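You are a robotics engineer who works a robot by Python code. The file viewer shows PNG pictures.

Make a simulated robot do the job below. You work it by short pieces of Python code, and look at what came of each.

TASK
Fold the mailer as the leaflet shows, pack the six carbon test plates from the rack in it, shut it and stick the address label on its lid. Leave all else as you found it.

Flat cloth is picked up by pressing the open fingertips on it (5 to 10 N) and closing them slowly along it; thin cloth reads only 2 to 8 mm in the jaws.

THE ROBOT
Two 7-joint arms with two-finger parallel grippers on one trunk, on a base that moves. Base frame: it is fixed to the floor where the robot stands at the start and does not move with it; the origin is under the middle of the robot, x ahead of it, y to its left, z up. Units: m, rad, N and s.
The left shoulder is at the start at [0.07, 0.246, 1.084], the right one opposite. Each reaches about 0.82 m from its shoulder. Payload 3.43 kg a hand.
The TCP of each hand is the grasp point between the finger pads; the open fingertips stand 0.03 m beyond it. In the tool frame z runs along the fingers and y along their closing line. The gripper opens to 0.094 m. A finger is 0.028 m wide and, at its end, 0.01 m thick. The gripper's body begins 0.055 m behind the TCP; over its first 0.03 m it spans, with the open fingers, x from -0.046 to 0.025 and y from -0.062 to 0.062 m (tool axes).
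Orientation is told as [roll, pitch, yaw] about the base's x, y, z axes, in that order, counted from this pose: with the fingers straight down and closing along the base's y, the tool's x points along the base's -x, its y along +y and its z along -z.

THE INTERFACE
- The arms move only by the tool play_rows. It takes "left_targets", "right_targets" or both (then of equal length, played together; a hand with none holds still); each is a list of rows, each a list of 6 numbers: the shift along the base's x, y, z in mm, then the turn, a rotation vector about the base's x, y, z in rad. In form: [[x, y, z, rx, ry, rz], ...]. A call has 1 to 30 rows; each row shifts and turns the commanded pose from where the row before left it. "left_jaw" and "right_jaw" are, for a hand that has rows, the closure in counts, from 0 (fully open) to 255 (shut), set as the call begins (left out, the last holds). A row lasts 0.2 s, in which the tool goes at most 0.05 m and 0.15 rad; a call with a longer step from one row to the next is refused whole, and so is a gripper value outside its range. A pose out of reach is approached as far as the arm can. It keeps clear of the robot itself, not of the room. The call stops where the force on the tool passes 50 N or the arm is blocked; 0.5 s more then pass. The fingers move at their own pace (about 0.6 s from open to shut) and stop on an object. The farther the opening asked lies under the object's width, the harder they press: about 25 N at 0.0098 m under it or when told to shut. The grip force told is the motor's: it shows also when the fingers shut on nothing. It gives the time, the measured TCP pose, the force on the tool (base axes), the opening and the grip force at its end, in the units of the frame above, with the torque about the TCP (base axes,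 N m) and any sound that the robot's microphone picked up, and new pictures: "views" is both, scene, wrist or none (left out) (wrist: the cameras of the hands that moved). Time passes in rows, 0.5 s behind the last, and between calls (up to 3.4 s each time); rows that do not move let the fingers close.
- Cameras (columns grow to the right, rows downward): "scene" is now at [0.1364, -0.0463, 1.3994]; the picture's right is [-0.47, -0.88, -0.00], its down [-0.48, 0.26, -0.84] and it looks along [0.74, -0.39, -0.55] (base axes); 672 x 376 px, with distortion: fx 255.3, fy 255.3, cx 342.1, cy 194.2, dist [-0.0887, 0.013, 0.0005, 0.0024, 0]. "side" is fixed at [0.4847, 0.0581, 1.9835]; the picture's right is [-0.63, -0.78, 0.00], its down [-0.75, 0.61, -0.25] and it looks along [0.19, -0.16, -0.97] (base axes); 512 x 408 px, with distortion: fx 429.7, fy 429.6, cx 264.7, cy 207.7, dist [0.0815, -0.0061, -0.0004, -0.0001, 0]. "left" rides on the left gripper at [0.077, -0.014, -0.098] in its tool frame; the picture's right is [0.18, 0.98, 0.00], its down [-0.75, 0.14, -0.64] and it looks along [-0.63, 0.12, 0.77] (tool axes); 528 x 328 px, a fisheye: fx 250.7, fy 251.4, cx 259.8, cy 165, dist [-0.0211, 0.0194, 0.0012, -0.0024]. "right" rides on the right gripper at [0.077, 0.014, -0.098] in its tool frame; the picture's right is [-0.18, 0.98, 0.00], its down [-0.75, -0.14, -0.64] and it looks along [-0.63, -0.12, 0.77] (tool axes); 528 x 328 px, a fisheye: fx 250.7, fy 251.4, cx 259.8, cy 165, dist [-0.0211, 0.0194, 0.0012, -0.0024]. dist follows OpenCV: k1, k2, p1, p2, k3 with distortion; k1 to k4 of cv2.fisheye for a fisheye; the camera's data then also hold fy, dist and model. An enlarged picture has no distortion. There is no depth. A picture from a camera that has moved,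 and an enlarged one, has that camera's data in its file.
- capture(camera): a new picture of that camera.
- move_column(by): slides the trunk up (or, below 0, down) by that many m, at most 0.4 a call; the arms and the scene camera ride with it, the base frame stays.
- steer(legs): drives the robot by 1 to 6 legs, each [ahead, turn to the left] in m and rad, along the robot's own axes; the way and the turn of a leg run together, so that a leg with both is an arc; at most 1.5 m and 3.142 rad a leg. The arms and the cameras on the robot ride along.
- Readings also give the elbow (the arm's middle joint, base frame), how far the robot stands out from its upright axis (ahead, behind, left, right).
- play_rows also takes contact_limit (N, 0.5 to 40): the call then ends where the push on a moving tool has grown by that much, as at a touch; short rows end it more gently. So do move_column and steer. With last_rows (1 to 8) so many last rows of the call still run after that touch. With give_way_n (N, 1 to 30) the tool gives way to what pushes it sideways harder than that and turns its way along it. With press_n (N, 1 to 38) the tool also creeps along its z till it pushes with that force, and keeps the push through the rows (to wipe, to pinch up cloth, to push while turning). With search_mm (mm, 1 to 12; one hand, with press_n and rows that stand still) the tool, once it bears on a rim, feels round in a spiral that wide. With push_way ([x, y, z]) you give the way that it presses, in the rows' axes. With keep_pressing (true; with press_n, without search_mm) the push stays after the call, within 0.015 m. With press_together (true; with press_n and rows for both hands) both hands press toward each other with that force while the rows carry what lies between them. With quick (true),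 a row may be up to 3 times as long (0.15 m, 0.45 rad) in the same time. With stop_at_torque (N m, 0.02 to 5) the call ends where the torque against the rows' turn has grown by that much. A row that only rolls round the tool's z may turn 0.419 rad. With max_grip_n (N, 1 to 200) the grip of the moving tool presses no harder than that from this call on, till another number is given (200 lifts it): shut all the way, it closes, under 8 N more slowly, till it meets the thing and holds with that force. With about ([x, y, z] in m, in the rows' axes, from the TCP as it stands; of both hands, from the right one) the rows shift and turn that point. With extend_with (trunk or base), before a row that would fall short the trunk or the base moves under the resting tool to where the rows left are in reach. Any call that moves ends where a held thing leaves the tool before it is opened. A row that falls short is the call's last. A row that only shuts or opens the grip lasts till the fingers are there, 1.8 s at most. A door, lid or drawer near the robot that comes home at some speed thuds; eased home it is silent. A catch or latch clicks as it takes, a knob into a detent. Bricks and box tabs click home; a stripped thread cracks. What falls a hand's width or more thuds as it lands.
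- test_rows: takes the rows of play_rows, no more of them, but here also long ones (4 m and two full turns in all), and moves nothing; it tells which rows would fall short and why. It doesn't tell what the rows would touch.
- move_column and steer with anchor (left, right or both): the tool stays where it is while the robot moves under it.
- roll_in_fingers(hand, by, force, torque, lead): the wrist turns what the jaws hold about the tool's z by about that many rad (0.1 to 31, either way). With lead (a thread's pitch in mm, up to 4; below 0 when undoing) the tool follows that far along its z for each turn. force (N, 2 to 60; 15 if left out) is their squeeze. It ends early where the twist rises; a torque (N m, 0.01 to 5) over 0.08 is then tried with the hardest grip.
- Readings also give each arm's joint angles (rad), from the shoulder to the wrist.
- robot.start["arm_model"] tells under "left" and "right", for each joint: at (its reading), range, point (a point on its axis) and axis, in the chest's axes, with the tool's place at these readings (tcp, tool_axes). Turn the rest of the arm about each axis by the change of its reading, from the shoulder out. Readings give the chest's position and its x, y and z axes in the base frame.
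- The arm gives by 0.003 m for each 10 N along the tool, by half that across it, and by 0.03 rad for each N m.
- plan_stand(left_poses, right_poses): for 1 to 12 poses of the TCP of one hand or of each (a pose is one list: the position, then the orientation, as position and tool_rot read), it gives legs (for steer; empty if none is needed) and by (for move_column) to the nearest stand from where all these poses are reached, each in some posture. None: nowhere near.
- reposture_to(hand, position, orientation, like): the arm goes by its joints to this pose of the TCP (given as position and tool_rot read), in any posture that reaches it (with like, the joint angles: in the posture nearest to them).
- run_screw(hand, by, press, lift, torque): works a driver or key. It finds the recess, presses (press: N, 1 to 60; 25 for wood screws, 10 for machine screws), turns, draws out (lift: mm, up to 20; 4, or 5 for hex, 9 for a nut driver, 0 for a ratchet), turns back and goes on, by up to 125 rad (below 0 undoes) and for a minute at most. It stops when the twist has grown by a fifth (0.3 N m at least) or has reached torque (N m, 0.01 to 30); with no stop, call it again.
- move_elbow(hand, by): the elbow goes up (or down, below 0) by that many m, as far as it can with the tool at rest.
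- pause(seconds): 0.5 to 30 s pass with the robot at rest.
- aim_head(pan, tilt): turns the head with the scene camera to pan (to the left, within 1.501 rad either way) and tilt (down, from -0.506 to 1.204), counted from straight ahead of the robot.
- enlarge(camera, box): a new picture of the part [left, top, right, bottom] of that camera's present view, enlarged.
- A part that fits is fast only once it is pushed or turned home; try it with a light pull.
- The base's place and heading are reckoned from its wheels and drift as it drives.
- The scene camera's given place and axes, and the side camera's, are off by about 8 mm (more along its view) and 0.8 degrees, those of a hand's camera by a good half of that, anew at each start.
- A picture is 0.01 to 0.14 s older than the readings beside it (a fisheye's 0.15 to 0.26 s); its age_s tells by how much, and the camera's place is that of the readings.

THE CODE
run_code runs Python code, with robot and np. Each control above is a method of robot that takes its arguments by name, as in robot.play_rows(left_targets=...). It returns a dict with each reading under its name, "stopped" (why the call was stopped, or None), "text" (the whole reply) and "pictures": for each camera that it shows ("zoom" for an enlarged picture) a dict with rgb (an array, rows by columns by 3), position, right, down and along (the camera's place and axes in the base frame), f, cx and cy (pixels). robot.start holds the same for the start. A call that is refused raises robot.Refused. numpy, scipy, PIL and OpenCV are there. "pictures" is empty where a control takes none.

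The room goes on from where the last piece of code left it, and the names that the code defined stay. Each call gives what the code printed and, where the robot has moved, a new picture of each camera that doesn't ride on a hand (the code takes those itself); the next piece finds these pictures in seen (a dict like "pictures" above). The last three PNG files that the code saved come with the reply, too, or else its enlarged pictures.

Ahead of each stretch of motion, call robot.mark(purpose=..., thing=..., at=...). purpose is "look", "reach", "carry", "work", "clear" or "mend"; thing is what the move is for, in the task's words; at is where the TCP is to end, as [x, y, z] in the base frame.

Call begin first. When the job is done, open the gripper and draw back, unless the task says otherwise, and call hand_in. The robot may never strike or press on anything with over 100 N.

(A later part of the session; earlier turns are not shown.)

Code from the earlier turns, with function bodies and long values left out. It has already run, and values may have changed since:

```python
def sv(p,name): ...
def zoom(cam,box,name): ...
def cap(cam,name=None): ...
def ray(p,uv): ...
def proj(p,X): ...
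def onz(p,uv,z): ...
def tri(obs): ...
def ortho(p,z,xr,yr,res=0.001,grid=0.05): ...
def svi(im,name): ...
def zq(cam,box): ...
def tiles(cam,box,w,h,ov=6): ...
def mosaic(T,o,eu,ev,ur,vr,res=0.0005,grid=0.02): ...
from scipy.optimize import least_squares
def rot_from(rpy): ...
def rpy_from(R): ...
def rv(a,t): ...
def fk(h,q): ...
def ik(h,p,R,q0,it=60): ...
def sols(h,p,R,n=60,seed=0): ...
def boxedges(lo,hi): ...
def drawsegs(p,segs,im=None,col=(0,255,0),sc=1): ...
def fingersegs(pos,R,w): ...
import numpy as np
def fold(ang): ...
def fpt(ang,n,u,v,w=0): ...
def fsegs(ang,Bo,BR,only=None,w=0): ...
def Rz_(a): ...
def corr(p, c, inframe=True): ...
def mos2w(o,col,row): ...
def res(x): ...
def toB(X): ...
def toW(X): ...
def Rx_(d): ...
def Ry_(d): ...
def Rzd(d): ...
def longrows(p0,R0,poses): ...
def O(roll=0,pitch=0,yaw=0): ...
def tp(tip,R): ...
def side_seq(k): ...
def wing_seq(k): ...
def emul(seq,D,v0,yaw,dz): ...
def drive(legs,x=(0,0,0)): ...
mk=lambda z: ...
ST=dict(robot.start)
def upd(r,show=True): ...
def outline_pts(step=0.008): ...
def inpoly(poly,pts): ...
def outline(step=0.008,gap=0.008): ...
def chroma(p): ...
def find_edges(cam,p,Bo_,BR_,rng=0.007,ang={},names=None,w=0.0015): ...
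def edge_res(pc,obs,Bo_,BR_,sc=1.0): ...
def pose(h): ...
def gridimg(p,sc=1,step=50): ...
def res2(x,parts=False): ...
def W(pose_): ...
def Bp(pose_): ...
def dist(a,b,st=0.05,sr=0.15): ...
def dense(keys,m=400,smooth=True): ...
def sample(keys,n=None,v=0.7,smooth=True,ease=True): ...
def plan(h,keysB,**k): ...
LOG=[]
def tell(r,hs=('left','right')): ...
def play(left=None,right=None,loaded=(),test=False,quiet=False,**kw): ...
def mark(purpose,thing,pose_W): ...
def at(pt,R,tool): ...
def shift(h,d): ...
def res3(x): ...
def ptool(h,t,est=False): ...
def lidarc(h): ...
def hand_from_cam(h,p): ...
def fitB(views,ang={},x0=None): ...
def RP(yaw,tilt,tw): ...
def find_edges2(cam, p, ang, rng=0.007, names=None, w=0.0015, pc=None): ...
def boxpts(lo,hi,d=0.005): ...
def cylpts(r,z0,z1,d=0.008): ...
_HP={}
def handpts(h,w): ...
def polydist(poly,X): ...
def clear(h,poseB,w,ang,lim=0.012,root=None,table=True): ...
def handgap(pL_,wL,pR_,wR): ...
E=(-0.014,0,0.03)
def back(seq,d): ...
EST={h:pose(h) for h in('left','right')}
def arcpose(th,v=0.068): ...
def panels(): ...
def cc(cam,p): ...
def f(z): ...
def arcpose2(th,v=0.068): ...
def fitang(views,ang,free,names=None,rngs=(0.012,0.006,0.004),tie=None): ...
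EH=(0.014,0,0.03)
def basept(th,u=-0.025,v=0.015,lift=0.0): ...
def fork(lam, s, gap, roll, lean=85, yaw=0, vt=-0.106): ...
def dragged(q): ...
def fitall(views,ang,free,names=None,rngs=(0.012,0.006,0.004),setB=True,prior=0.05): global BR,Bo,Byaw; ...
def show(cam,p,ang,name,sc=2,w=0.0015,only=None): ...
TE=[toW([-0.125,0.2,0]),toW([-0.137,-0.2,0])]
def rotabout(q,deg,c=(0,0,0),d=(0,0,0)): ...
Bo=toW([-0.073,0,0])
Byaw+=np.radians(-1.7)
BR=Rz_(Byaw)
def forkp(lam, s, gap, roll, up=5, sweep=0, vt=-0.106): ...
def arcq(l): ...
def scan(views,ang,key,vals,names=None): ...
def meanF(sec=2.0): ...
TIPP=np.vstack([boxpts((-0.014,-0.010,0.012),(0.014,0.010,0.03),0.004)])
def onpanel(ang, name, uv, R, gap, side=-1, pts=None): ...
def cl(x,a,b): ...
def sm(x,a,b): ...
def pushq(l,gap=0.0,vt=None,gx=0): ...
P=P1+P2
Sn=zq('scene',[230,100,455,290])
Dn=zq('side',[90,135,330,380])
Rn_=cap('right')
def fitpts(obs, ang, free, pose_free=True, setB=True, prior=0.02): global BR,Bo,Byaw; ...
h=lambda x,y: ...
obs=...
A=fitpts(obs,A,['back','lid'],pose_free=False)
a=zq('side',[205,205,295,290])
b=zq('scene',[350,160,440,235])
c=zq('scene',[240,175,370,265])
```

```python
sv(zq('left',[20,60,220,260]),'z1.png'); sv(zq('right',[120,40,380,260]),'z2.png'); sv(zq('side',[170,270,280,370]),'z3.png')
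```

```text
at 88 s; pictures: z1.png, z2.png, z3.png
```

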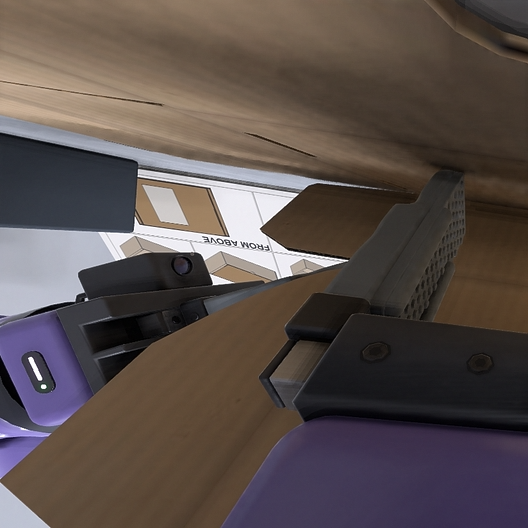

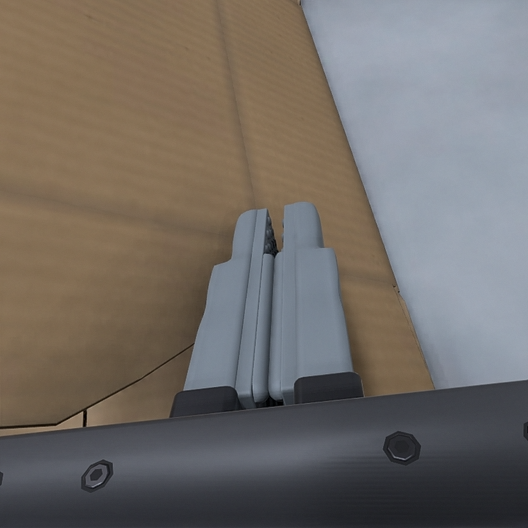

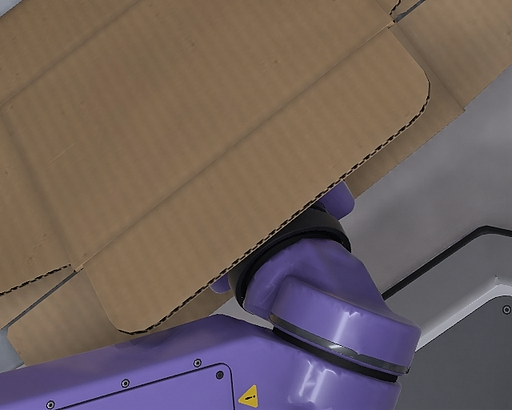

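```python
g=lambda x,y:(x,y)
d3=zq('side',[170,270,280,370])
obs=[('side',Dn,h(151,630),'inL',70.8,268.4,1.5),('side',Dn,h(818,342),'inR',-70.8,-268.4,1.5),
('side',Dn,h(321,706),'dustL',269,170.4,0),('side',a,(374,228),'dustR',269,-170.4,0),('side',Dn,h(249,591),'beL',131.4,186.5,0),
('side',a,(297,337),'lid',298.2,-106.7,-1.5),('side',d3,(78,273),'lid',298.2,106.7,-1.5),('side',a,(322,172),'dustR',214.3,-170.4,-1.5),
('side',a,(131,117),'back',76.3,-114.7,-1.5),
('scene',c,(167,184),'dustL',269,170.4,0),('scene',b,(401,261),'dustR',269,-170.4,0),('scene',c,(275,195),'lid',298.2,106.7,-1.5),('scene',b,(282,286),'lid',298.2,-106.7,-1.5),
('scene',c,(192,104),'beL',131.4,186.5,0),('scene',c,(294,113),'beL',147.6,114.7,0),
('scene',c,(308,245),'tuck',365.5,85,0),('scene',b,(250,350),'tuck',365.5,-85,0),('side',d3,(150,330),'tuck',365.5,85,0),('side',d3,(420,110),'tuck',365.5,-85,0)]
A=fitpts(obs,{'back':131,'lid':12},['back','lid','tuck','dustR','dustL','beL','root'])
show('side',Dn,A,'z1.png',w=0); show('scene',Sn,A,'z2.png',w=0)
# forearm clearance
def armcaps(hn):
    q=ST[hn+'_joint angles']; x_,R_,P_,_=fk(hn,q); C=np.array(ST['chest axes']).T; o=np.array(ST['chest position'])
    return toB(P_@C.T+o)
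print(armcaps('left')); print(fpt(A,'tuck',0.361,0.097))
print('R',clear('right',Bp(pose('right')),0.004,A,0.02))
```

```text
moved [-1.4 -0.4] 0.08 {'back': 136.0, 'lid': 4.0, 'tuck': -3.0, 'dustR': 2.1, 'dustL': -1.4, 'beL': -5.2, 'root': 0.4} res [0.9 2.5 0.9 0.6 0.8 1.4 2.5 1.4 2.5 1.  1.7 1.7 1.3 0.2 0.7 2.4 7.6 1.1 3.3]
[[-0.3973  0.2052  0.3757]
 [-0.3916  0.2742  0.3757]
 [-0.3075  0.2893  0.3603]
 [-0.1101  0.3007  0.3066]
 [-0.1234  0.2092  0.245 ]
 [-0.2079  0.0261  0.1398]
 [-0.1633  0.021   0.1081]]
[-0.1349  0.097   0.1907]
R {'f+:back': 6.0, 'f+:lid': 13.5, 'f+:beR': 2.5, 'f+:dustR': 11.1, 'f-:back': 2.1, 'f-:lid': 6.7, 'f-:beR': -1.5, 'f-:dustR': -1.3, 'body:dustR': 12.8}
at 88 s; pictures: z1.png, z2.png
```

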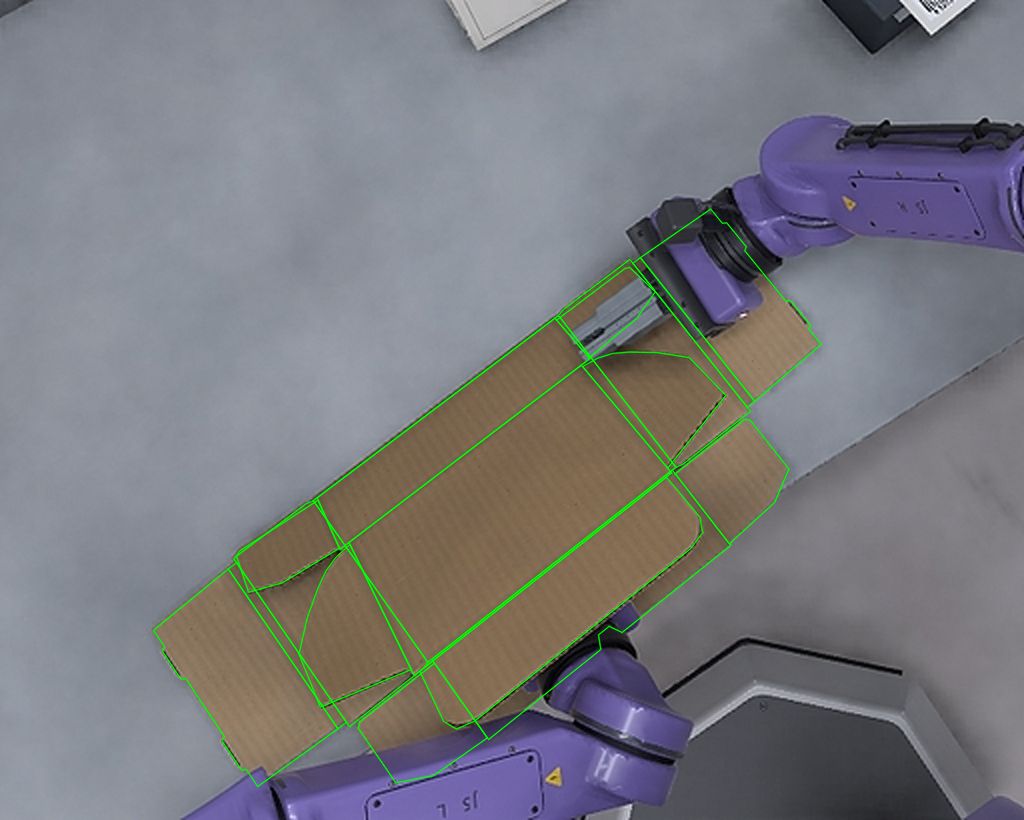

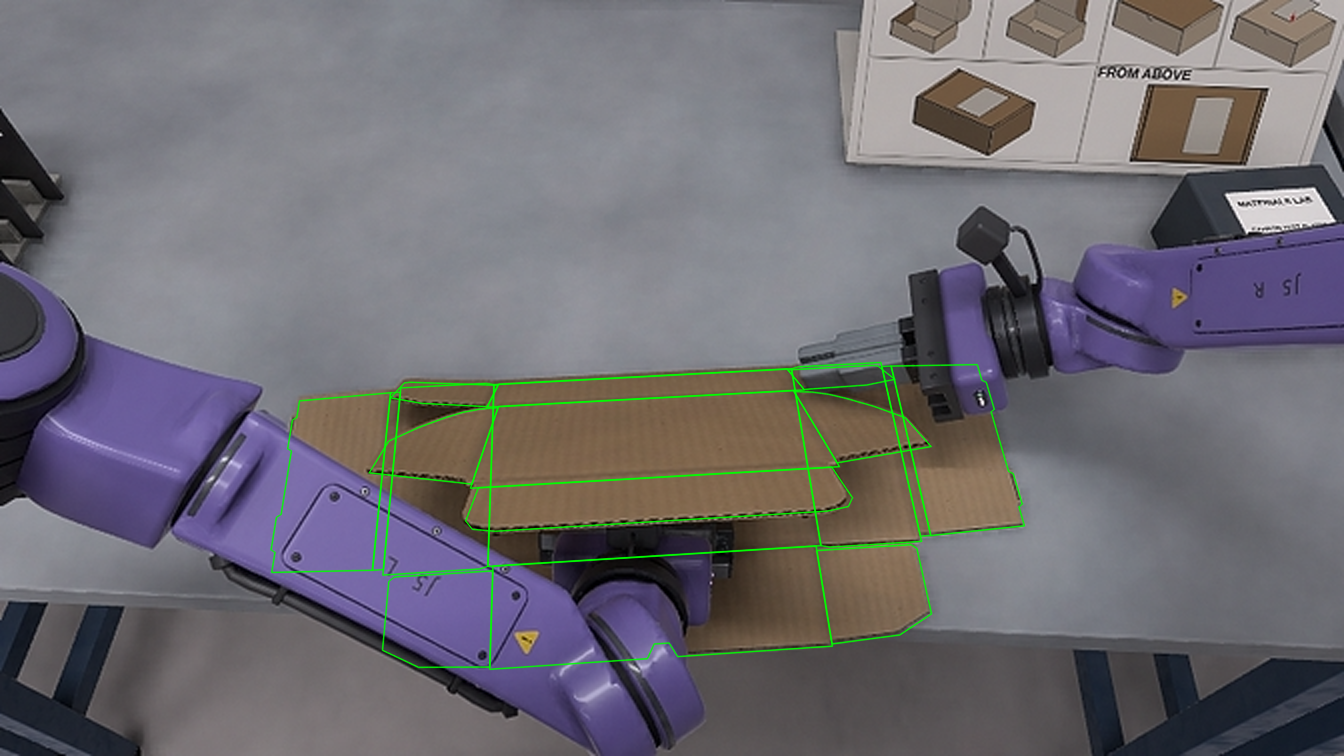

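```python
A['root']=0; TEDGE=-0.112
print(Bp(pose('right'))[1].round(2))
def pushq2(l,gap=0.0015,vt=-0.093,g=None):
    if g is None: g=42+8*cl(l,130,170)
    R=Rx_(-g)@O(90,0,-90)
    P,T=fold({'back':l}); Rp,t=T['back']; n=-Rp[:,2]
    p=Rp@np.array([0.0763+0.056,vt,0])+t; X=(TIPP-[0,0,0.03])@R.T
    return tp(p+n*(0.0015+gap-(X@n).min()),R)
EST['right']=(EST['right'][0],EST['right'][1])
k=[pushq2(133,vt=-0.112,g=38),pushq2(131)]
for q in k+[pushq2(l) for l in (150,170,178)]: print(((q[0]+0.03*q[1][:,2])*1000).round(0))
print(clear('right',k[1],0.004,{'back':131},0.012),clear('right',pushq2(176),0.004,{'back':176},0.012))
PRa=plan('right',k,n=6)
EST['left']=pose('left')
pL0,RL0=Bp(EST['left'])
Lw=at((-0.165,0.215,0.005),O(-35,-22),E)
keys=[(pL0+[-0.004,0,0.022],RL0),(pL0+[-0.055,0.04,0.024],O(-4,-52)),at((-0.14,0.14,0.035),O(-20,-38),E),Lw]
PL=plan('left',keys,n=12)
for i,b_ in enumerate(PL): print(i,clear('left',Bp(b_),0.094*max(0,1-i/3),{'back':131,'lid':4},0.012))
print([ (l,clear('left',Lw,0,{'back':l,'lid':4},0.03)) for l in (150,165,178)])
play(PL,PRa,test=True)
```

```text
[[ 0.04  0.99  0.11]
 [ 0.42 -0.12  0.9 ]
 [ 0.91  0.01 -0.42]]
[  51. -112.   53.]
[ 53. -93.  54.]
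[ 36. -93.  42.]
[ 24. -93.  23.]
[ 21. -93.  14.]
{'f+:back': 10.6, 'f-:back': -0.0, 'f-:lid': 10.6, 'f-:beR': 5.5, 'f-:dustR': 8.0, 'body:dustR': 7.3} {'f+:table': 9.0, 'f+:base': 6.0, 'f+:back': 2.3, 'f+:beR': 9.5, 'f-:table': 9.0, 'f-:base': 6.0, 'f-:back': 1.4, 'f-:lid': 4.7, 'f-:beR': 8.8, 'f-:dustR': 7.5}
0 {}
1 {}
2 {}
3 {}
4 {}
5 {}
6 {}
7 {}
8 {}
9 {}
10 {}
11 {}
[(150, {}), (165, {}), (178, {})]
12 rows: left hand would fall short: row 7, 8, 9, 10, 11 (row 7: joint 4 at its end (1 is at the shoulder); short by 0.021 m and 0.07 rad; another posture of the arm reaches the last pose; with extend_with the robot looks for a place from which the rows are in reach)
at 88 s; pictures: scene, side
```

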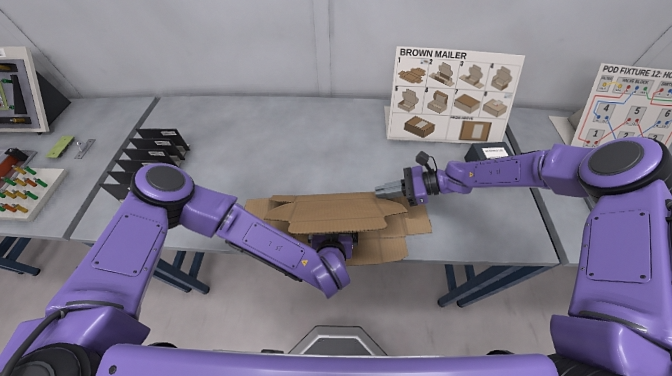

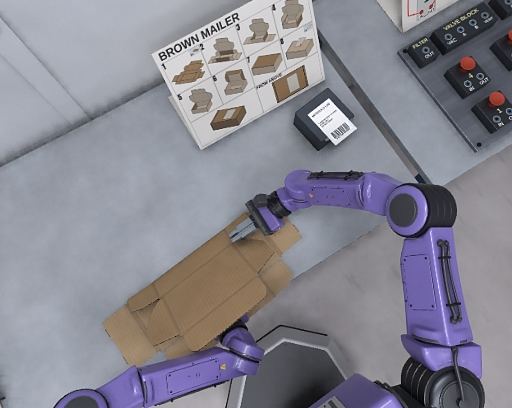

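```python
def tedge(v):
    (u1,v1,_),(u2,v2,_)=toB(TE); return u1+(u2-u1)*(v-v1)/(v2-v1)
def clear(h,poseB,w,ang,lim=0.012,root=None,table=True):
    P,T=fold(ang); p,R=poseB; out={}
    for part,X in handpts(h,w).items():
        X=X@R.T+p
        if table:
            dz=X[:,2]+0.0015; du=tedge(X[:,1])-X[:,0]
            d=np.where(du<=0,dz,np.where(dz>0,np.hypot(du,dz),du)).min()
            if d<lim: out[part+':table']=round(d*1000,1)
        for n,dd in P.items():
            Rr_,t=T[n]; Y=(X-t)@Rr_; Y=Y[np.abs(Y[:,2])<lim+0.002]
            if len(Y)==0: continue
            d=polydist(dd['poly'],Y).min()-0.0015
            if d<lim: out[part+':'+n]=round(d*1000,1)
    return {k:float(v) for k,v in out.items()}
def handpts(h,w):
    key=(h,round(w,3),2)
    if key in _HP: return _HP[key]
    H={}
    for n,s in (('f+',1),('f-',-1)):
        H[n]=np.vstack([boxpts((-0.014,s*w/2,0.008),(0.014,s*(w/2+0.010),0.03),0.003),boxpts((-0.014,s*w/2,-0.055),(0.014,s*(w/2+0.0155),0.008),0.004)])
    yb=max(0.052,w/2+0.016)
    H['body']=np.vstack([boxpts((-0.025,-yb,-0.075),(0.025,yb,-0.055),0.005),boxpts((-0.028,-0.054,-0.108),(0.028,0.054,-0.072),0.006),boxpts((-0.047,-0.022,-0.098),(-0.025,0.022,-0.056),0.005)])
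    H['wrist']=np.vstack([cylpts(0.047,-0.15,-0.105),cylpts(0.06,-0.25,-0.15)])
    cy=-0.016 if h=='left' else 0.016
    H['cam']=np.vstack([boxpts((0.066,cy-0.02,-0.132),(0.108,cy+0.02,-0.088),0.006),boxpts((0.03,cy-0.008,-0.14),(0.07,cy+0.008,-0.115),0.006)])
    _HP[key]=H; return H
def shoulder(hn): return toB(np.array(ST['chest position'])+np.array(ST['chest axes']).T@[0.07,0.246 if hn=='left' else -0.246,0])
def wd(hn,q): return round(float(np.linalg.norm(q[0]-0.19*q[1][:,2]-shoulder(hn))),3)
print([wd('left',Bp(q)) for q in PL])
RLs=O(-42,-26)
Lw=at((-0.16,0.205,0.0),O(-46,-22),E)
keys=[(pL0+[-0.002,0.002,0.020],RL0),(pL0+[-0.008,0.06,0.018],O(-6,-54)),at((-0.06,0.17,0.035),O(-25,-42),E),Lw]
PL=plan('left',keys,n=12)
for i,b_ in enumerate(PL): print(i,wd('left',Bp(b_)),clear('left',Bp(b_),0.094*max(0,1-i/3),{'back':131,'lid':4},0.015))
print([ (l,clear('left',Lw,0,{'back':l,'lid':4},0.03)) for l in (150,165,178)])
play(PL,PRa,test=True)
for R in (O(-42,-26),O(-46,-22),O(-35,-28)):
    q=at((-0.134,0.095,-0.030),R,E); print(wd('left',q),clear('left',q,0,{'back':76},0.02))
```

```text
[0.38, 0.364, 0.34, 0.313, 0.281, 0.253, 0.232, 0.221, 0.22, 0.229, 0.242, 0.252]
0 0.379 {'f+:base': 14.4, 'f-:base': 14.5}
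1 0.363 {}
2 0.342 {'f+:base': 13.5}
3 0.313 {'f+:base': 13.8}
4 0.29 {'f+:outL': 12.9}
5 0.274 {'f+:feL': 14.1, 'f+:outL': 12.4}
6 0.266 {'f+:table': 14.9, 'f+:feL': 11.9, 'f+:outL': 14.3}
7 0.264 {'f+:table': 13.4, 'f+:feL': 8.8, 'f-:feL': 13.9}
8 0.266 {'f+:feL': 8.1, 'f-:feL': 8.9}
9 0.272 {'f-:feL': 14.6}
10 0.279 {}
11 0.284 {}
[(150, {'f-:feL': 30.0}), (165, {'f-:feL': 30.0}), (178, {'f-:feL': 30.0})]
12 rows: left hand would fall short: row 6, 7, 8, 9, 10, 11, 12 (row 6: joint 5, 7 at its end (1 is at the shoulder); short by 0.005 m and 0.017 rad; another posture of the arm reaches the last pose; with extend_with the robot looks for a place from which the rows are in reach)
0.306 {'f+:front': 4.3, 'f+:feL': 3.9, 'f-:front': -1.2, 'f-:feL': 2.2}
0.315 {'f+:front': 6.4, 'f+:feL': 2.5, 'f-:front': -1.4, 'f-:feL': -1.0, 'body:feL': 15.2}
0.298 {'f+:front': 2.2, 'f+:feL': 3.5, 'f-:front': -1.0, 'f-:feL': 3.5}
at 88 s; pictures: scene, side
```

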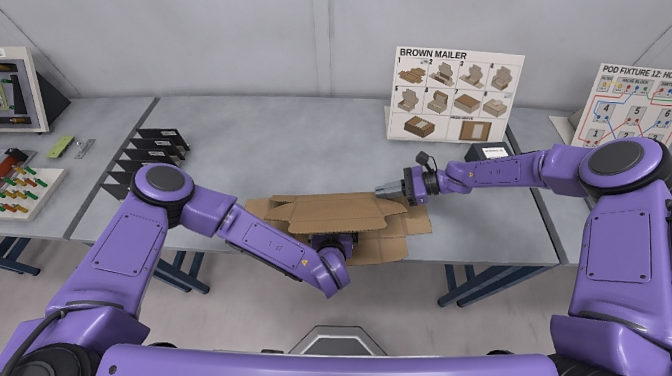

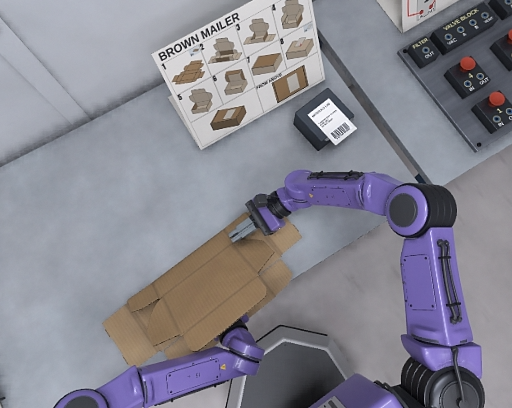

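```python
def toC(poseB):
    p,R=W(poseB); C=np.array(ST['chest axes']).T; o=np.array(ST['chest position']); return C.T@(p-o),C.T@R
def fromC(p): return toB(np.array(ST['chest axes']).T@p+np.array(ST['chest position']))
import warnings; warnings.filterwarnings('ignore')
def listsol(hn,poseB,n=50):
    S=sols(hn,*toC(poseB),n); S=[s for s in S if s[2]>0.04 and s[0][1]<1.9]
    for sg in (-1,1):
        T_=sorted([s for s in S if np.sign(s[0][5])==sg],key=lambda s:s[0][2])
        for s in T_[::max(1,len(T_)//5)]: print('   ',s[0].round(2),fromC(s[1]).round(2))
for n,q in (('wait',Lw),('front0',at((-0.134,0.095,-0.030),O(-35,-28),E)),('front90',at((-0.08,0.09,0.055),O(-35,-20),E)),('front178',tp((-0.02,0.08,0.014),O(-30,-10))),('ear',tp((0.06,0.16,0.04),O(-45,0)))):
    print(n); listsol('left',q)
```

```text
wait
    [ 2.42  1.35 -0.41  2.4   1.95 -0.3  -2.85] [-0.31  0.55  0.4 ]
    [ 1.88  0.16 -0.28  2.4   2.53 -1.53 -1.89] [-0.11  0.3   0.44]
    [ 1.98  0.5  -0.23  2.4   2.28 -1.17 -2.17] [-0.14  0.4   0.45]
    [ 2.02  0.65 -0.22  2.4   2.2  -1.03 -2.28] [-0.16  0.43  0.45]
    [ 1.56  1.74  0.54  2.4  -2.36 -0.1   1.16] [-0.4   0.56  0.35]
    [ 1.47  1.72  0.63  2.4  -2.59 -0.08  1.41] [-0.39  0.56  0.35]
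    [ 0.99  1.67  1.09  2.4   2.67 -0.08  2.46] [-0.38  0.56  0.36]
    [ 0.84  1.66  1.23  2.4   2.53 -0.09  2.62] [-0.37  0.56  0.37]
    [ 2.61  1.41 -0.58  2.4  -1.27  0.23  0.06] [-0.33  0.56  0.39]
    [ 1.96  0.43 -0.24  2.4  -1.5   1.25  0.33] [-0.13  0.38  0.45]
    [ 1.06  1.67  1.02  2.4  -0.39  0.07 -0.84] [-0.38  0.56  0.36]
    [ 0.88  1.66  1.2   2.4  -0.63  0.08 -0.6 ] [-0.37  0.56  0.37]
    [ 0.37  1.66  1.69  2.4  -0.94  0.11 -0.28] [-0.36  0.56  0.37]
    [ 0.1   1.66  1.96  2.4  -1.04  0.14 -0.18] [-0.36  0.56  0.38]
    [ 0.04  1.66  2.01  2.4  -1.07  0.14 -0.15] [-0.35  0.56  0.38]
    [-0.    1.67  2.06  2.4  -1.08  0.14 -0.13] [-0.35  0.56  0.38]
front0
    [ 1.89 -0.31  0.13  2.35 -0.68  1.42  0.35] [-0.13  0.16  0.43]
    [ 1.76  0.31  0.3   2.35 -0.67  1.21 -0.17] [-0.11  0.33  0.4 ]
    [ 1.44  0.84  0.65  2.35 -0.56  1.   -0.73] [-0.17  0.46  0.32]
    [ 0.85  1.09  1.24  2.35 -0.41  0.9  -1.18] [-0.26  0.51  0.26]
    [ 0.38  1.11  1.72  2.35 -0.31  0.87 -1.45] [-0.31  0.51  0.23]
    [-0.06  1.02  2.17  2.35 -0.21  0.86 -1.74] [-0.37  0.51  0.2 ]
front90
    [ 2.38 -0.33  0.12  2.42  2.72 -0.99 -1.65] [-0.19  0.16  0.55]
    [ 2.31  0.08  0.2   2.42  2.77 -0.73 -2.18] [-0.16  0.27  0.55]
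    [ 1.06  1.18  1.48  2.42 -2.27 -0.86  1.92] [-0.25  0.52  0.31]
    [ 0.73  1.17  1.81  2.42 -2.22 -0.94  1.81] [-0.27  0.52  0.28]
    [ 0.15  1.01  2.4   2.42 -2.14 -1.15  1.61] [-0.32  0.5   0.21]
    [ 2.29  0.16  0.22  2.42 -0.69  0.68  0.48] [-0.16  0.3   0.54]
    [ 2.25  0.34  0.27  2.42 -0.52  0.6   0.23] [-0.15  0.34  0.53]
    [ 2.06  0.76  0.47  2.42  0.02  0.55 -0.6 ] [-0.17  0.44  0.46]
    [ 1.78  1.01  0.76  2.42  0.3   0.65 -1.17] [-0.2   0.49  0.39]
    [ 1.24  1.17  1.3   2.42  0.41  0.81 -1.58] [-0.24  0.52  0.32]
    [ 1.    1.18  1.54  2.42  0.43  0.87 -1.7 ] [-0.26  0.52  0.3 ]
    [ 0.88  1.18  1.67  2.42  0.43  0.9  -1.76] [-0.26  0.52  0.29]
    [ 0.16  1.01  2.39  2.42  0.38  1.15 -2.16] [-0.32  0.5   0.21]
    [ 0.14  1.    2.41  2.42  0.38  1.16 -2.17] [-0.33  0.5   0.21]
front178
    [ 2.22 -0.27  0.03  2.01  2.05 -0.68 -1.25] [-0.16  0.18  0.52]
    [ 2.14  0.24  0.3   2.01  1.94 -0.16 -1.8 ] [-0.13  0.31  0.5 ]
    [ 2.01  0.52  0.5   2.01 -1.87 -0.16  1.8 ] [-0.14  0.39  0.46]
    [ 1.14  0.96  1.52  2.01 -1.71 -0.9   1.47] [-0.2   0.48  0.29]
    [ 0.4   0.76  2.36  2.01 -1.77 -1.39  1.37] [-0.27  0.45  0.18]
    [ 0.38  0.74  2.39  2.01 -1.77 -1.41  1.37] [-0.27  0.44  0.17]
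    [ 2.14  0.22  0.29  2.01 -1.32  0.18  1.31] [-0.13  0.31  0.51]
    [ 2.09  0.37  0.38  2.01 -0.34  0.05  0.28] [-0.13  0.35  0.49]
    [ 2.04  0.47  0.46  2.01  1.09  0.1  -1.25] [-0.14  0.37  0.47]
    [ 1.39  0.93  1.24  2.01  1.04  0.76 -2.03] [-0.18  0.47  0.33]
    [ 1.32  0.94  1.32  2.01  1.02  0.8  -2.07] [-0.19  0.47  0.32]
    [ 1.25  0.95  1.4   2.01  0.99  0.84 -2.1 ] [-0.19  0.48  0.31]
    [ 1.24  0.95  1.41  2.01  0.99  0.84 -2.1 ] [-0.19  0.48  0.31]
    [ 0.42  0.78  2.33  2.01  0.6   1.37 -2.54] [-0.27  0.45  0.18]
ear
    [ 1.86 -0.35 -0.6   1.55  2.18 -1.67 -0.55] [-0.13  0.17  0.43]
    [ 2.04  0.35  0.1   1.55  1.03 -0.93 -0.58] [-0.13  0.35  0.47]
    [ 1.82  0.81  0.67  1.55  0.   -0.77 -0.  ] [-0.16  0.45  0.41]
    [ 1.6   0.93  1.    1.55 -0.35 -0.85  0.26] [-0.18  0.48  0.37]
    [ 0.59  0.84  2.4   1.55 -1.04 -1.41  0.79] [-0.24  0.46  0.22]
    [ 0.52  0.78  2.52  1.55 -1.09 -1.5   0.83] [-0.25  0.45  0.2 ]
    [ 2.01 -0.01 -0.23  1.55 -2.21  1.26  1.77] [-0.12  0.26  0.47]
    [ 2.03  0.11 -0.12  1.55 -2.32  1.13  1.85] [-0.12  0.29  0.48]
    [1.63 0.92 0.96 1.55 2.4  0.83 2.93] [-0.18  0.47  0.37]
    [1.62 0.93 0.97 1.55 2.38 0.84 2.94] [-0.18  0.47  0.37]
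at 88 s; pictures: none, as the robot has not moved
```

```python
Lw=at((-0.035,0.245,0.045),O(-8,-14),E)
keys=[(pL0+[-0.002,0.002,0.020],RL0),(pL0+[0.0,0.07,0.018],O(0,-54)),at((-0.035,0.17,0.038),O(0,-44),E),Lw]
PL=plan('left',keys,n=11)
for i,b_ in enumerate(PL): print(i,wd('left',Bp(b_)),clear('left',Bp(b_),0.094*max(0,1-i/3),{'back':131,'lid':4},0.02))
print([ (l,clear('left',Lw,0,{'back':l,'lid':4},0.03)) for l in (150,165,178)])
play(PL,PRa,test=True)
f0=at((-0.134,0.06,-0.030),O(-10,-30),E)
print(robot.test_rows(left_targets=longrows(*EST['left'],PL[1::2]+[PL[-1]]+[W(q) for q in (at((-0.08,0.10,0.04),O(-8,-22),E),at((-0.158,0.055,0.015),O(-10,-30),E),f0,at((-0.125,0.06,0.035),O(-10,-26),E),at((-0.075,0.06,0.06),O(-12,-20),E),tp((-0.02,0.06,0.012),O(-15,-10)),tp((0.06,0.16,0.04),O(-45,0)))]))['text'])
```

```text
0 0.378 {'f+:table': 18.2, 'f+:base': 15.2, 'f-:table': 18.3, 'f-:base': 15.3}
1 0.365 {'f+:base': 17.1, 'f-:base': 17.1}
2 0.347 {'f+:table': 19.0, 'f+:base': 16.0, 'f-:table': 19.0, 'f-:base': 16.0}
3 0.323 {'f+:table': 18.6, 'f+:base': 15.6, 'f+:outL': 15.6, 'f-:table': 18.6, 'f-:base': 15.6, 'f-:outL': 16.6}
4 0.3 {'f+:table': 19.3, 'f+:outL': 16.3, 'f-:table': 19.3, 'f-:outL': 16.3}
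5 0.285 {'f+:outL': 17.5, 'f+:stripL': 17.5, 'f+:inL': 19.0, 'f-:outL': 17.6, 'body:dustL': 16.8}
6 0.28 {'f+:inL': 19.5, 'f-:inL': 19.9, 'body:dustL': 16.4}
7 0.283 {'body:dustL': 17.9}
8 0.293 {}
9 0.306 {}
10 0.315 {}
[(150, {}), (165, {}), (178, {})]
11 rows: every row is in reach
every row is in reach
at 88 s; pictures: scene, side
```

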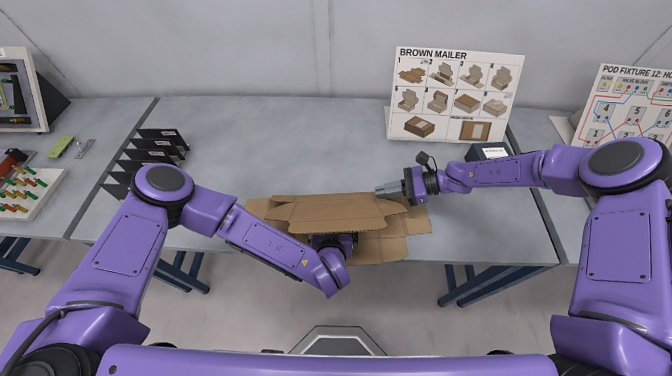

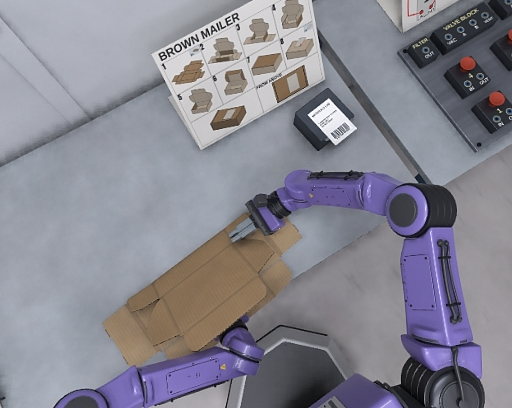

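```python
mark('work','mailer back wall',PRa[-1]); play(right=PRa,loaded=('right',))
Dn=zq('side',[90,135,330,390]); Sn=zq('scene',[230,100,455,290])
A=fitall([('scene',Sn),('side',Dn)],{'back':131,'lid':2},[],names=['inL','inR','feR','front'],rngs=(0.008,0.004))
show('side',Dn,A,'z1.png',w=0); sv(zq('side',[205,205,295,290]),'z2.png'); print(clear('right',Bp(pose('right')),0.004,A,0.01))
```

```text
t 90.2 stopped: None
left tip [-29.3   5.3  11.2] rpy [  0.  -54.9  -6.4] F [-0.2  0.6 20.7] T [ 0.04 -0.33  0.06] w 0.0943 g 0.0 q [ 1.38  0.26  0.97  2.   -2.35 -1.85  2.73] el [-0.11  0.3   0.31]
right tip [ 51.4 -93.2  54.2] rpy [ -0.5  47.6 -90.3] F [ 0.8 -1.9  1.6] T [-0.02  0.01  0.  ] w 0.0049 g 0.1 q [ 1.93  0.29  0.33  1.4   0.82 -0.97  1.2 ] el [-0.17 -0.31  0.45]
  > right joints allow a turn about the tool's z of: [1.92, -5.061]
moved mm [2.2 0.6] deg 0.33 {'back': 131.0, 'lid': 2.0} [47, 52] med 0.32
{'f+:back': 7.8, 'f-:back': -1.5, 'f-:lid': 6.6, 'f-:beR': 3.3, 'f-:dustR': 4.1, 'body:dustR': 6.5}
at 90 s; pictures: scene, side, z1.png, z2.png
```

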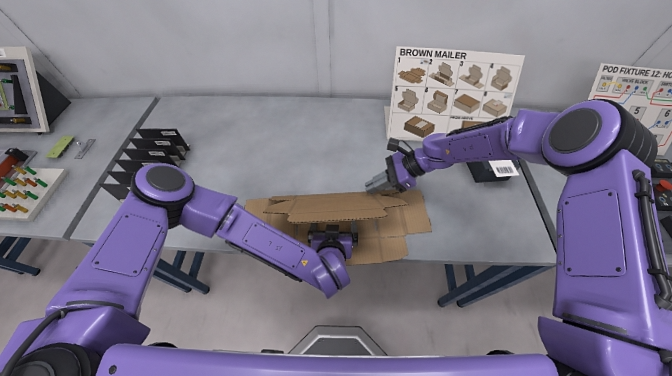

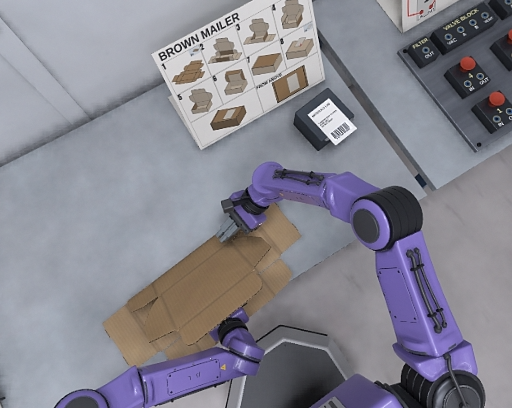

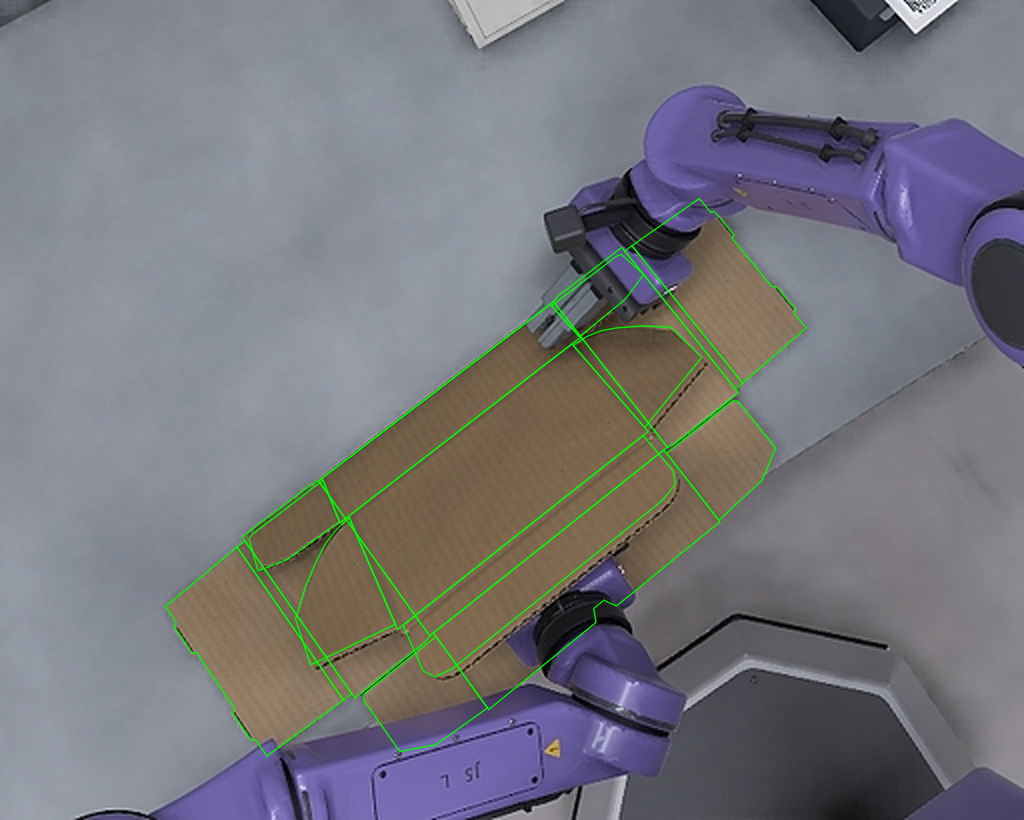

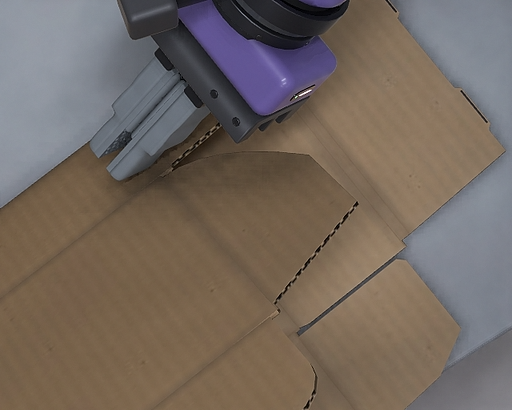

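```python
EST['left']=pose('left'); pL0,RL0=Bp(EST['left']); EST['left']=(EST['left'][0]+[0,0,-0.009],EST['left'][1])
keys=[(pL0+[-0.003,0.002,0.014],RL0),(pL0+[-0.002,0.07,0.016],O(0,-54)),at((-0.037,0.17,0.036),O(0,-44),E),Lw]
PL=plan('left',keys,n=11)
PR=[EST['right']]*7+sample([EST['right']]+[W(pushq2(l)) for l in (140,147,154,161,168)],n=9)
for i in range(5,11): 
    l=[133,133,134,137,141,146][i-5]+2; print(i,clear('left',Bp(PL[i]),0.0,{'back':l,'lid':4},0.02,table=False))
tx=robot.test_rows(left_targets=longrows(*EST['left'],PL+[PL[-1]]*5),right_targets=longrows(*EST['right'],PR))['text']; print(tx)
if tx.startswith('every'):
    mark('work','mailer back wall',PR[-1]); play(PL,PR,loaded=('right',),left_jaw=244)
    Dn=zq('side',[90,150,330,400]); Sn=zq('scene',[230,160,455,320])
    A=fitall([('scene',Sn),('side',Dn)],{'back':168,'lid':3},[],names=['inL','inR'],rngs=(0.012,0.006,0.004))
    show('side',Dn,A,'z1.png',w=0); cap('left','z2.png')
```

```text
5 {'f+:outL': 15.5, 'f+:stripL': 15.5, 'f+:inL': 17.6, 'f-:outL': 15.6, 'f-:stripL': 18.9, 'body:dustL': 6.4}
6 {'f+:stripL': 18.4, 'f+:inL': 17.7, 'f-:outL': 18.5, 'f-:stripL': 18.2, 'f-:inL': 18.1, 'body:dustL': 12.6}
7 {'body:dustL': 6.9}
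8 {}
9 {}
10 {}
every row is in reach
left err mm [2.7 2.5 2.8] [ 0.11  1.49 -0.17]
t 94.7 stopped: None
left tip [-46.7 247.1  44.3] rpy [ -8.1 -12.4   1.8] F [ 1.  -0.6  0. ] T [-0.    0.02  0.01] w 0.0038 g 0.1 q [ 2.1   1.18  0.59  2.27 -1.65 -1.01  1.51] el [-0.25  0.52  0.41]
right tip [ 32.7 -91.8  37.9] rpy [  1.   41.1 -90. ] F [11.4  0.4 33.8] T [ 0.33 -0.11 -0.12] w 0.0025 g 0.1 q [ 1.98  0.24  0.29  1.51  0.78 -0.8   1.14] el [-0.17 -0.3   0.47]
  > left joints allow a turn about the tool's z of: [4.538, -1.396]
  > right joints allow a turn about the tool's z of: [1.92, -5.236]
moved mm [-4.3  1.9] deg -0.83 {'back': 168.0, 'lid': 3.0} [35, 27] med 0.35
at 96 s; pictures: scene, side, z1.png, z2.png
```

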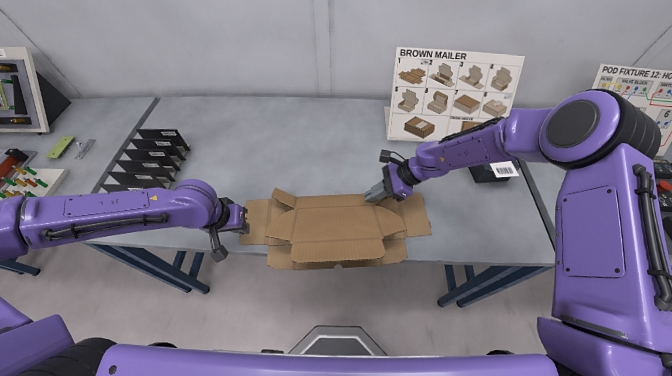

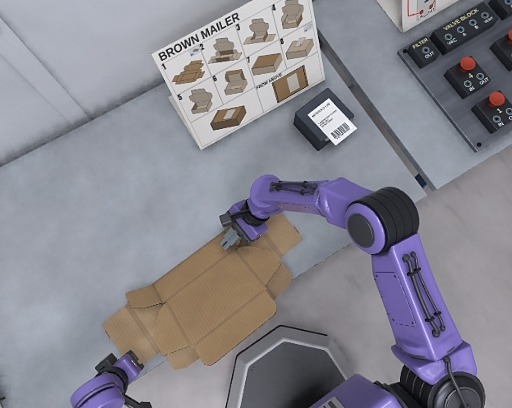

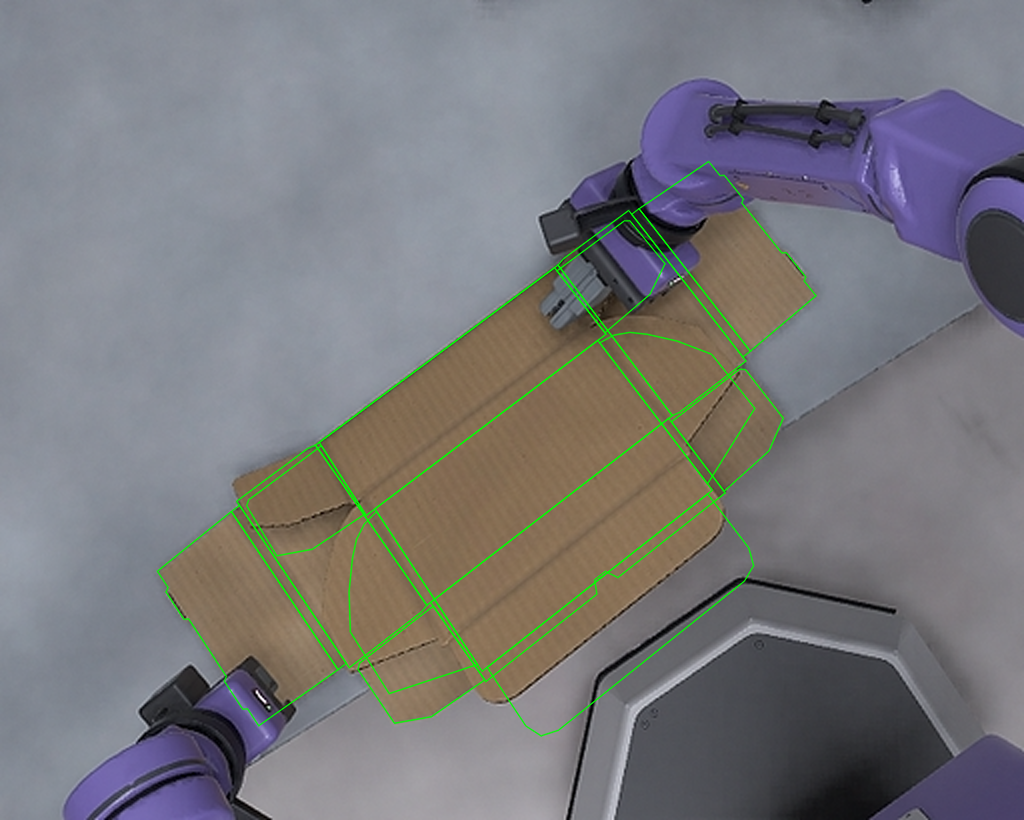

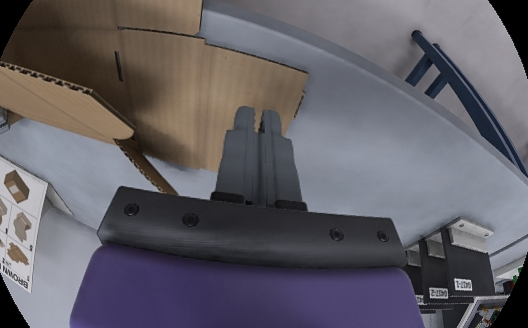

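```python
a=zq('side',[110,255,200,345]); b=zq('scene',[255,175,345,235]); c=zq('left',[60,20,260,220]); d=zq('right',[120,20,400,260])
sv(a,'z1.png'); sv(b,'z2.png'); sv(c,'z3.png')
obs=[('side',Dn,h(351,671),'dustL',269,170.4,0),('side',Dn,h(741,369),'dustR',269,-170.4,0),('side',Dn,h(444,643),'lid',298.2,106.7,-1.5),('side',Dn,h(690,453),'lid',298.2,-106.7,-1.5),
('side',Dn,h(356,503),'beL',147.6,114.7,0),('side',Dn,h(255,527),'beL',131.4,186.5,0),('side',Dn,h(234,486),'beL',82,185,0),('side',Dn,h(502,703),'tuck',365.5,85,0)]
A=fitpts(obs,{'back':148,'lid':3,'beL':-30},['back','lid','beL'],pose_free=False)
```

```text
moved [-0. -0.] 0.0 {'back': 151.3, 'lid': -3.8, 'beL': -22.6} res [1.7 3.5 2.6 1.8 2.2 2.4 2.  4.9]
at 98 s; pictures: z1.png, z2.png, z3.png
```

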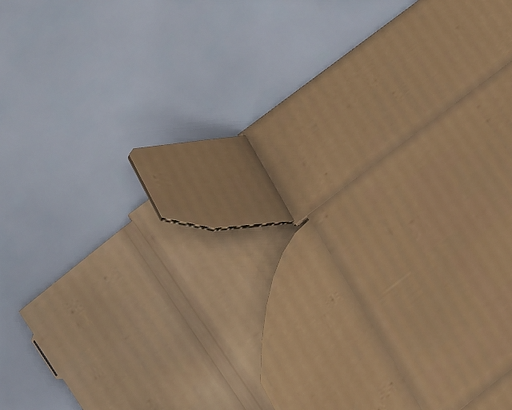

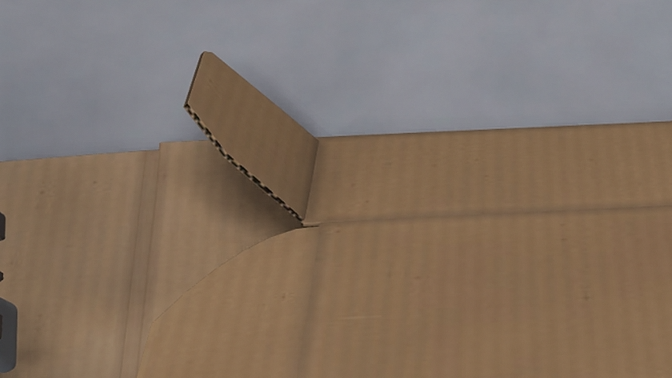

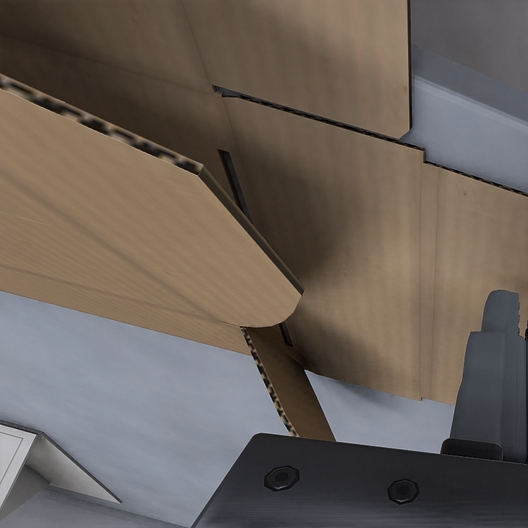

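```python
def relq(l):
    g=15+27*sm(l,95,135); f=sm(l,100,130)
    R=Rx_(-g)@Rzd(-6*(1-f))@Ry_(90-min(l+8,90))@O(90,0,-90)
    P,T=fold({'back':l}); Rp,t=T['back']; n=-Rp[:,2]
    p=Rp@np.array([0.0763+0.056+0.008*(1-f),-0.093-0.012*(1-f),0])+t; X=(TIPP-[0,0,0.03])@R.T
    return tp(p+n*(0.0015+0.0015+0.002*(1-f)-(X@n).min()),R)
P=plan('right',[pushq2(l) for l in (158,148,138)]+[relq(l) for l in (130,120,110,100,90,80,70,62)],n=15)
for l in (120,100,80,62): print(l,wd('right',relq(l)),clear('right',relq(l),0.004,{'back':l,'beR':-8},0.01))
tx=robot.test_rows(right_targets=longrows(*EST['right'],P))['text']; print(tx)
if tx.startswith('every'):
    mark('work','mailer back wall',P[-1]); play(right=P)
    Sn=zq('scene',[230,60,455,290]); Dn=zq('side',[90,135,330,380])
    A=fitall([('scene',Sn),('side',Dn)],{'back':65},[],names=['inL','inR','front','feL','feR'],rngs=(0.015,0.008,0.004))
    A=scan([('scene',Sn),('side',Dn)],{'lid':0},'back',np.arange(55,90,1.5),['tuck','dustL','dustR'])
    A=fitall([('scene',Sn),('side',Dn)],A,['back','lid','beL','beR','tuck'],rngs=(0.006,0.004))
    show('side',Dn,A,'z1.png'); show('scene',Sn,A,'z2.png'); print(clear('right',Bp(pose('right')),0.004,A,0.03))
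```

```text
120 0.527 {'f-:back': 0.3, 'f-:lid': 9.2, 'f-:beR': 0.0, 'f-:dustR': 5.6, 'body:dustR': -1.1}
100 0.557 {'f+:beR': 6.2, 'f-:back': 2.2, 'f-:lid': 5.5, 'f-:beR': -1.4, 'f-:dustR': -0.7, 'body:beR': 9.6}
80 0.583 {'f+:beR': 5.0, 'f-:back': 2.9, 'f-:lid': 3.2, 'f-:beR': -1.3, 'f-:dustR': -1.2, 'body:beR': 7.1}
62 0.604 {'f+:beR': 0.6, 'f-:back': 3.1, 'f-:lid': 3.8, 'f-:beR': -1.4, 'f-:dustR': -1.2, 'body:beR': 5.3}
every row is in reach
right err mm [-0.6  0.4 -0.2] [0.13 0.37 0.23]
t 103.1 stopped: None
left tip [-45.4 243.5  43.4] rpy [ -8.1 -12.4   2.6] F [-0.3  0.8  0.2] T [ 0.   -0.01  0.  ] w 0.0038 g 0.1 q [ 2.1   1.18  0.59  2.27 -1.65 -1.01  1.51] el [-0.25  0.52  0.42]
right tip [ 123.6 -104.5   46.8] rpy [ -50.6   66.2 -148.9] F [ 0.2 -0.2  0. ] T [-0.02  0.04 -0.01] w 0.0053 g 0.0 q [ 1.41  0.34  0.65  0.75  1.1  -1.47  1.63] el [-0.16 -0.32  0.31]
  > right joints allow a turn about the tool's z of: [1.396, -4.712]
moved mm [-5.5  0.2] deg -0.72 {'back': 65.0} [79, 76] med 0.4
back 89.5 [4, 4, 3, 3, 2, 2, 2, 2, 2, 1, 0, 0, 0, 0, 0, 0, 0, 1, 1, 1, 2, 5, 19, 66]
moved mm [-0.   0.1] deg 0.01 {'lid': -5.2, 'back': 93.1, 'beL': 0.9, 'beR': 0.0, 'tuck': 3.1} [144, 106] med 0.35
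{'f-:beR': 27.5, 'body:table': 20.5, 'body:beR': 1.2, 'body:dustR': 16.7}
at 103 s; pictures: scene, side, z1.png, z2.png
```

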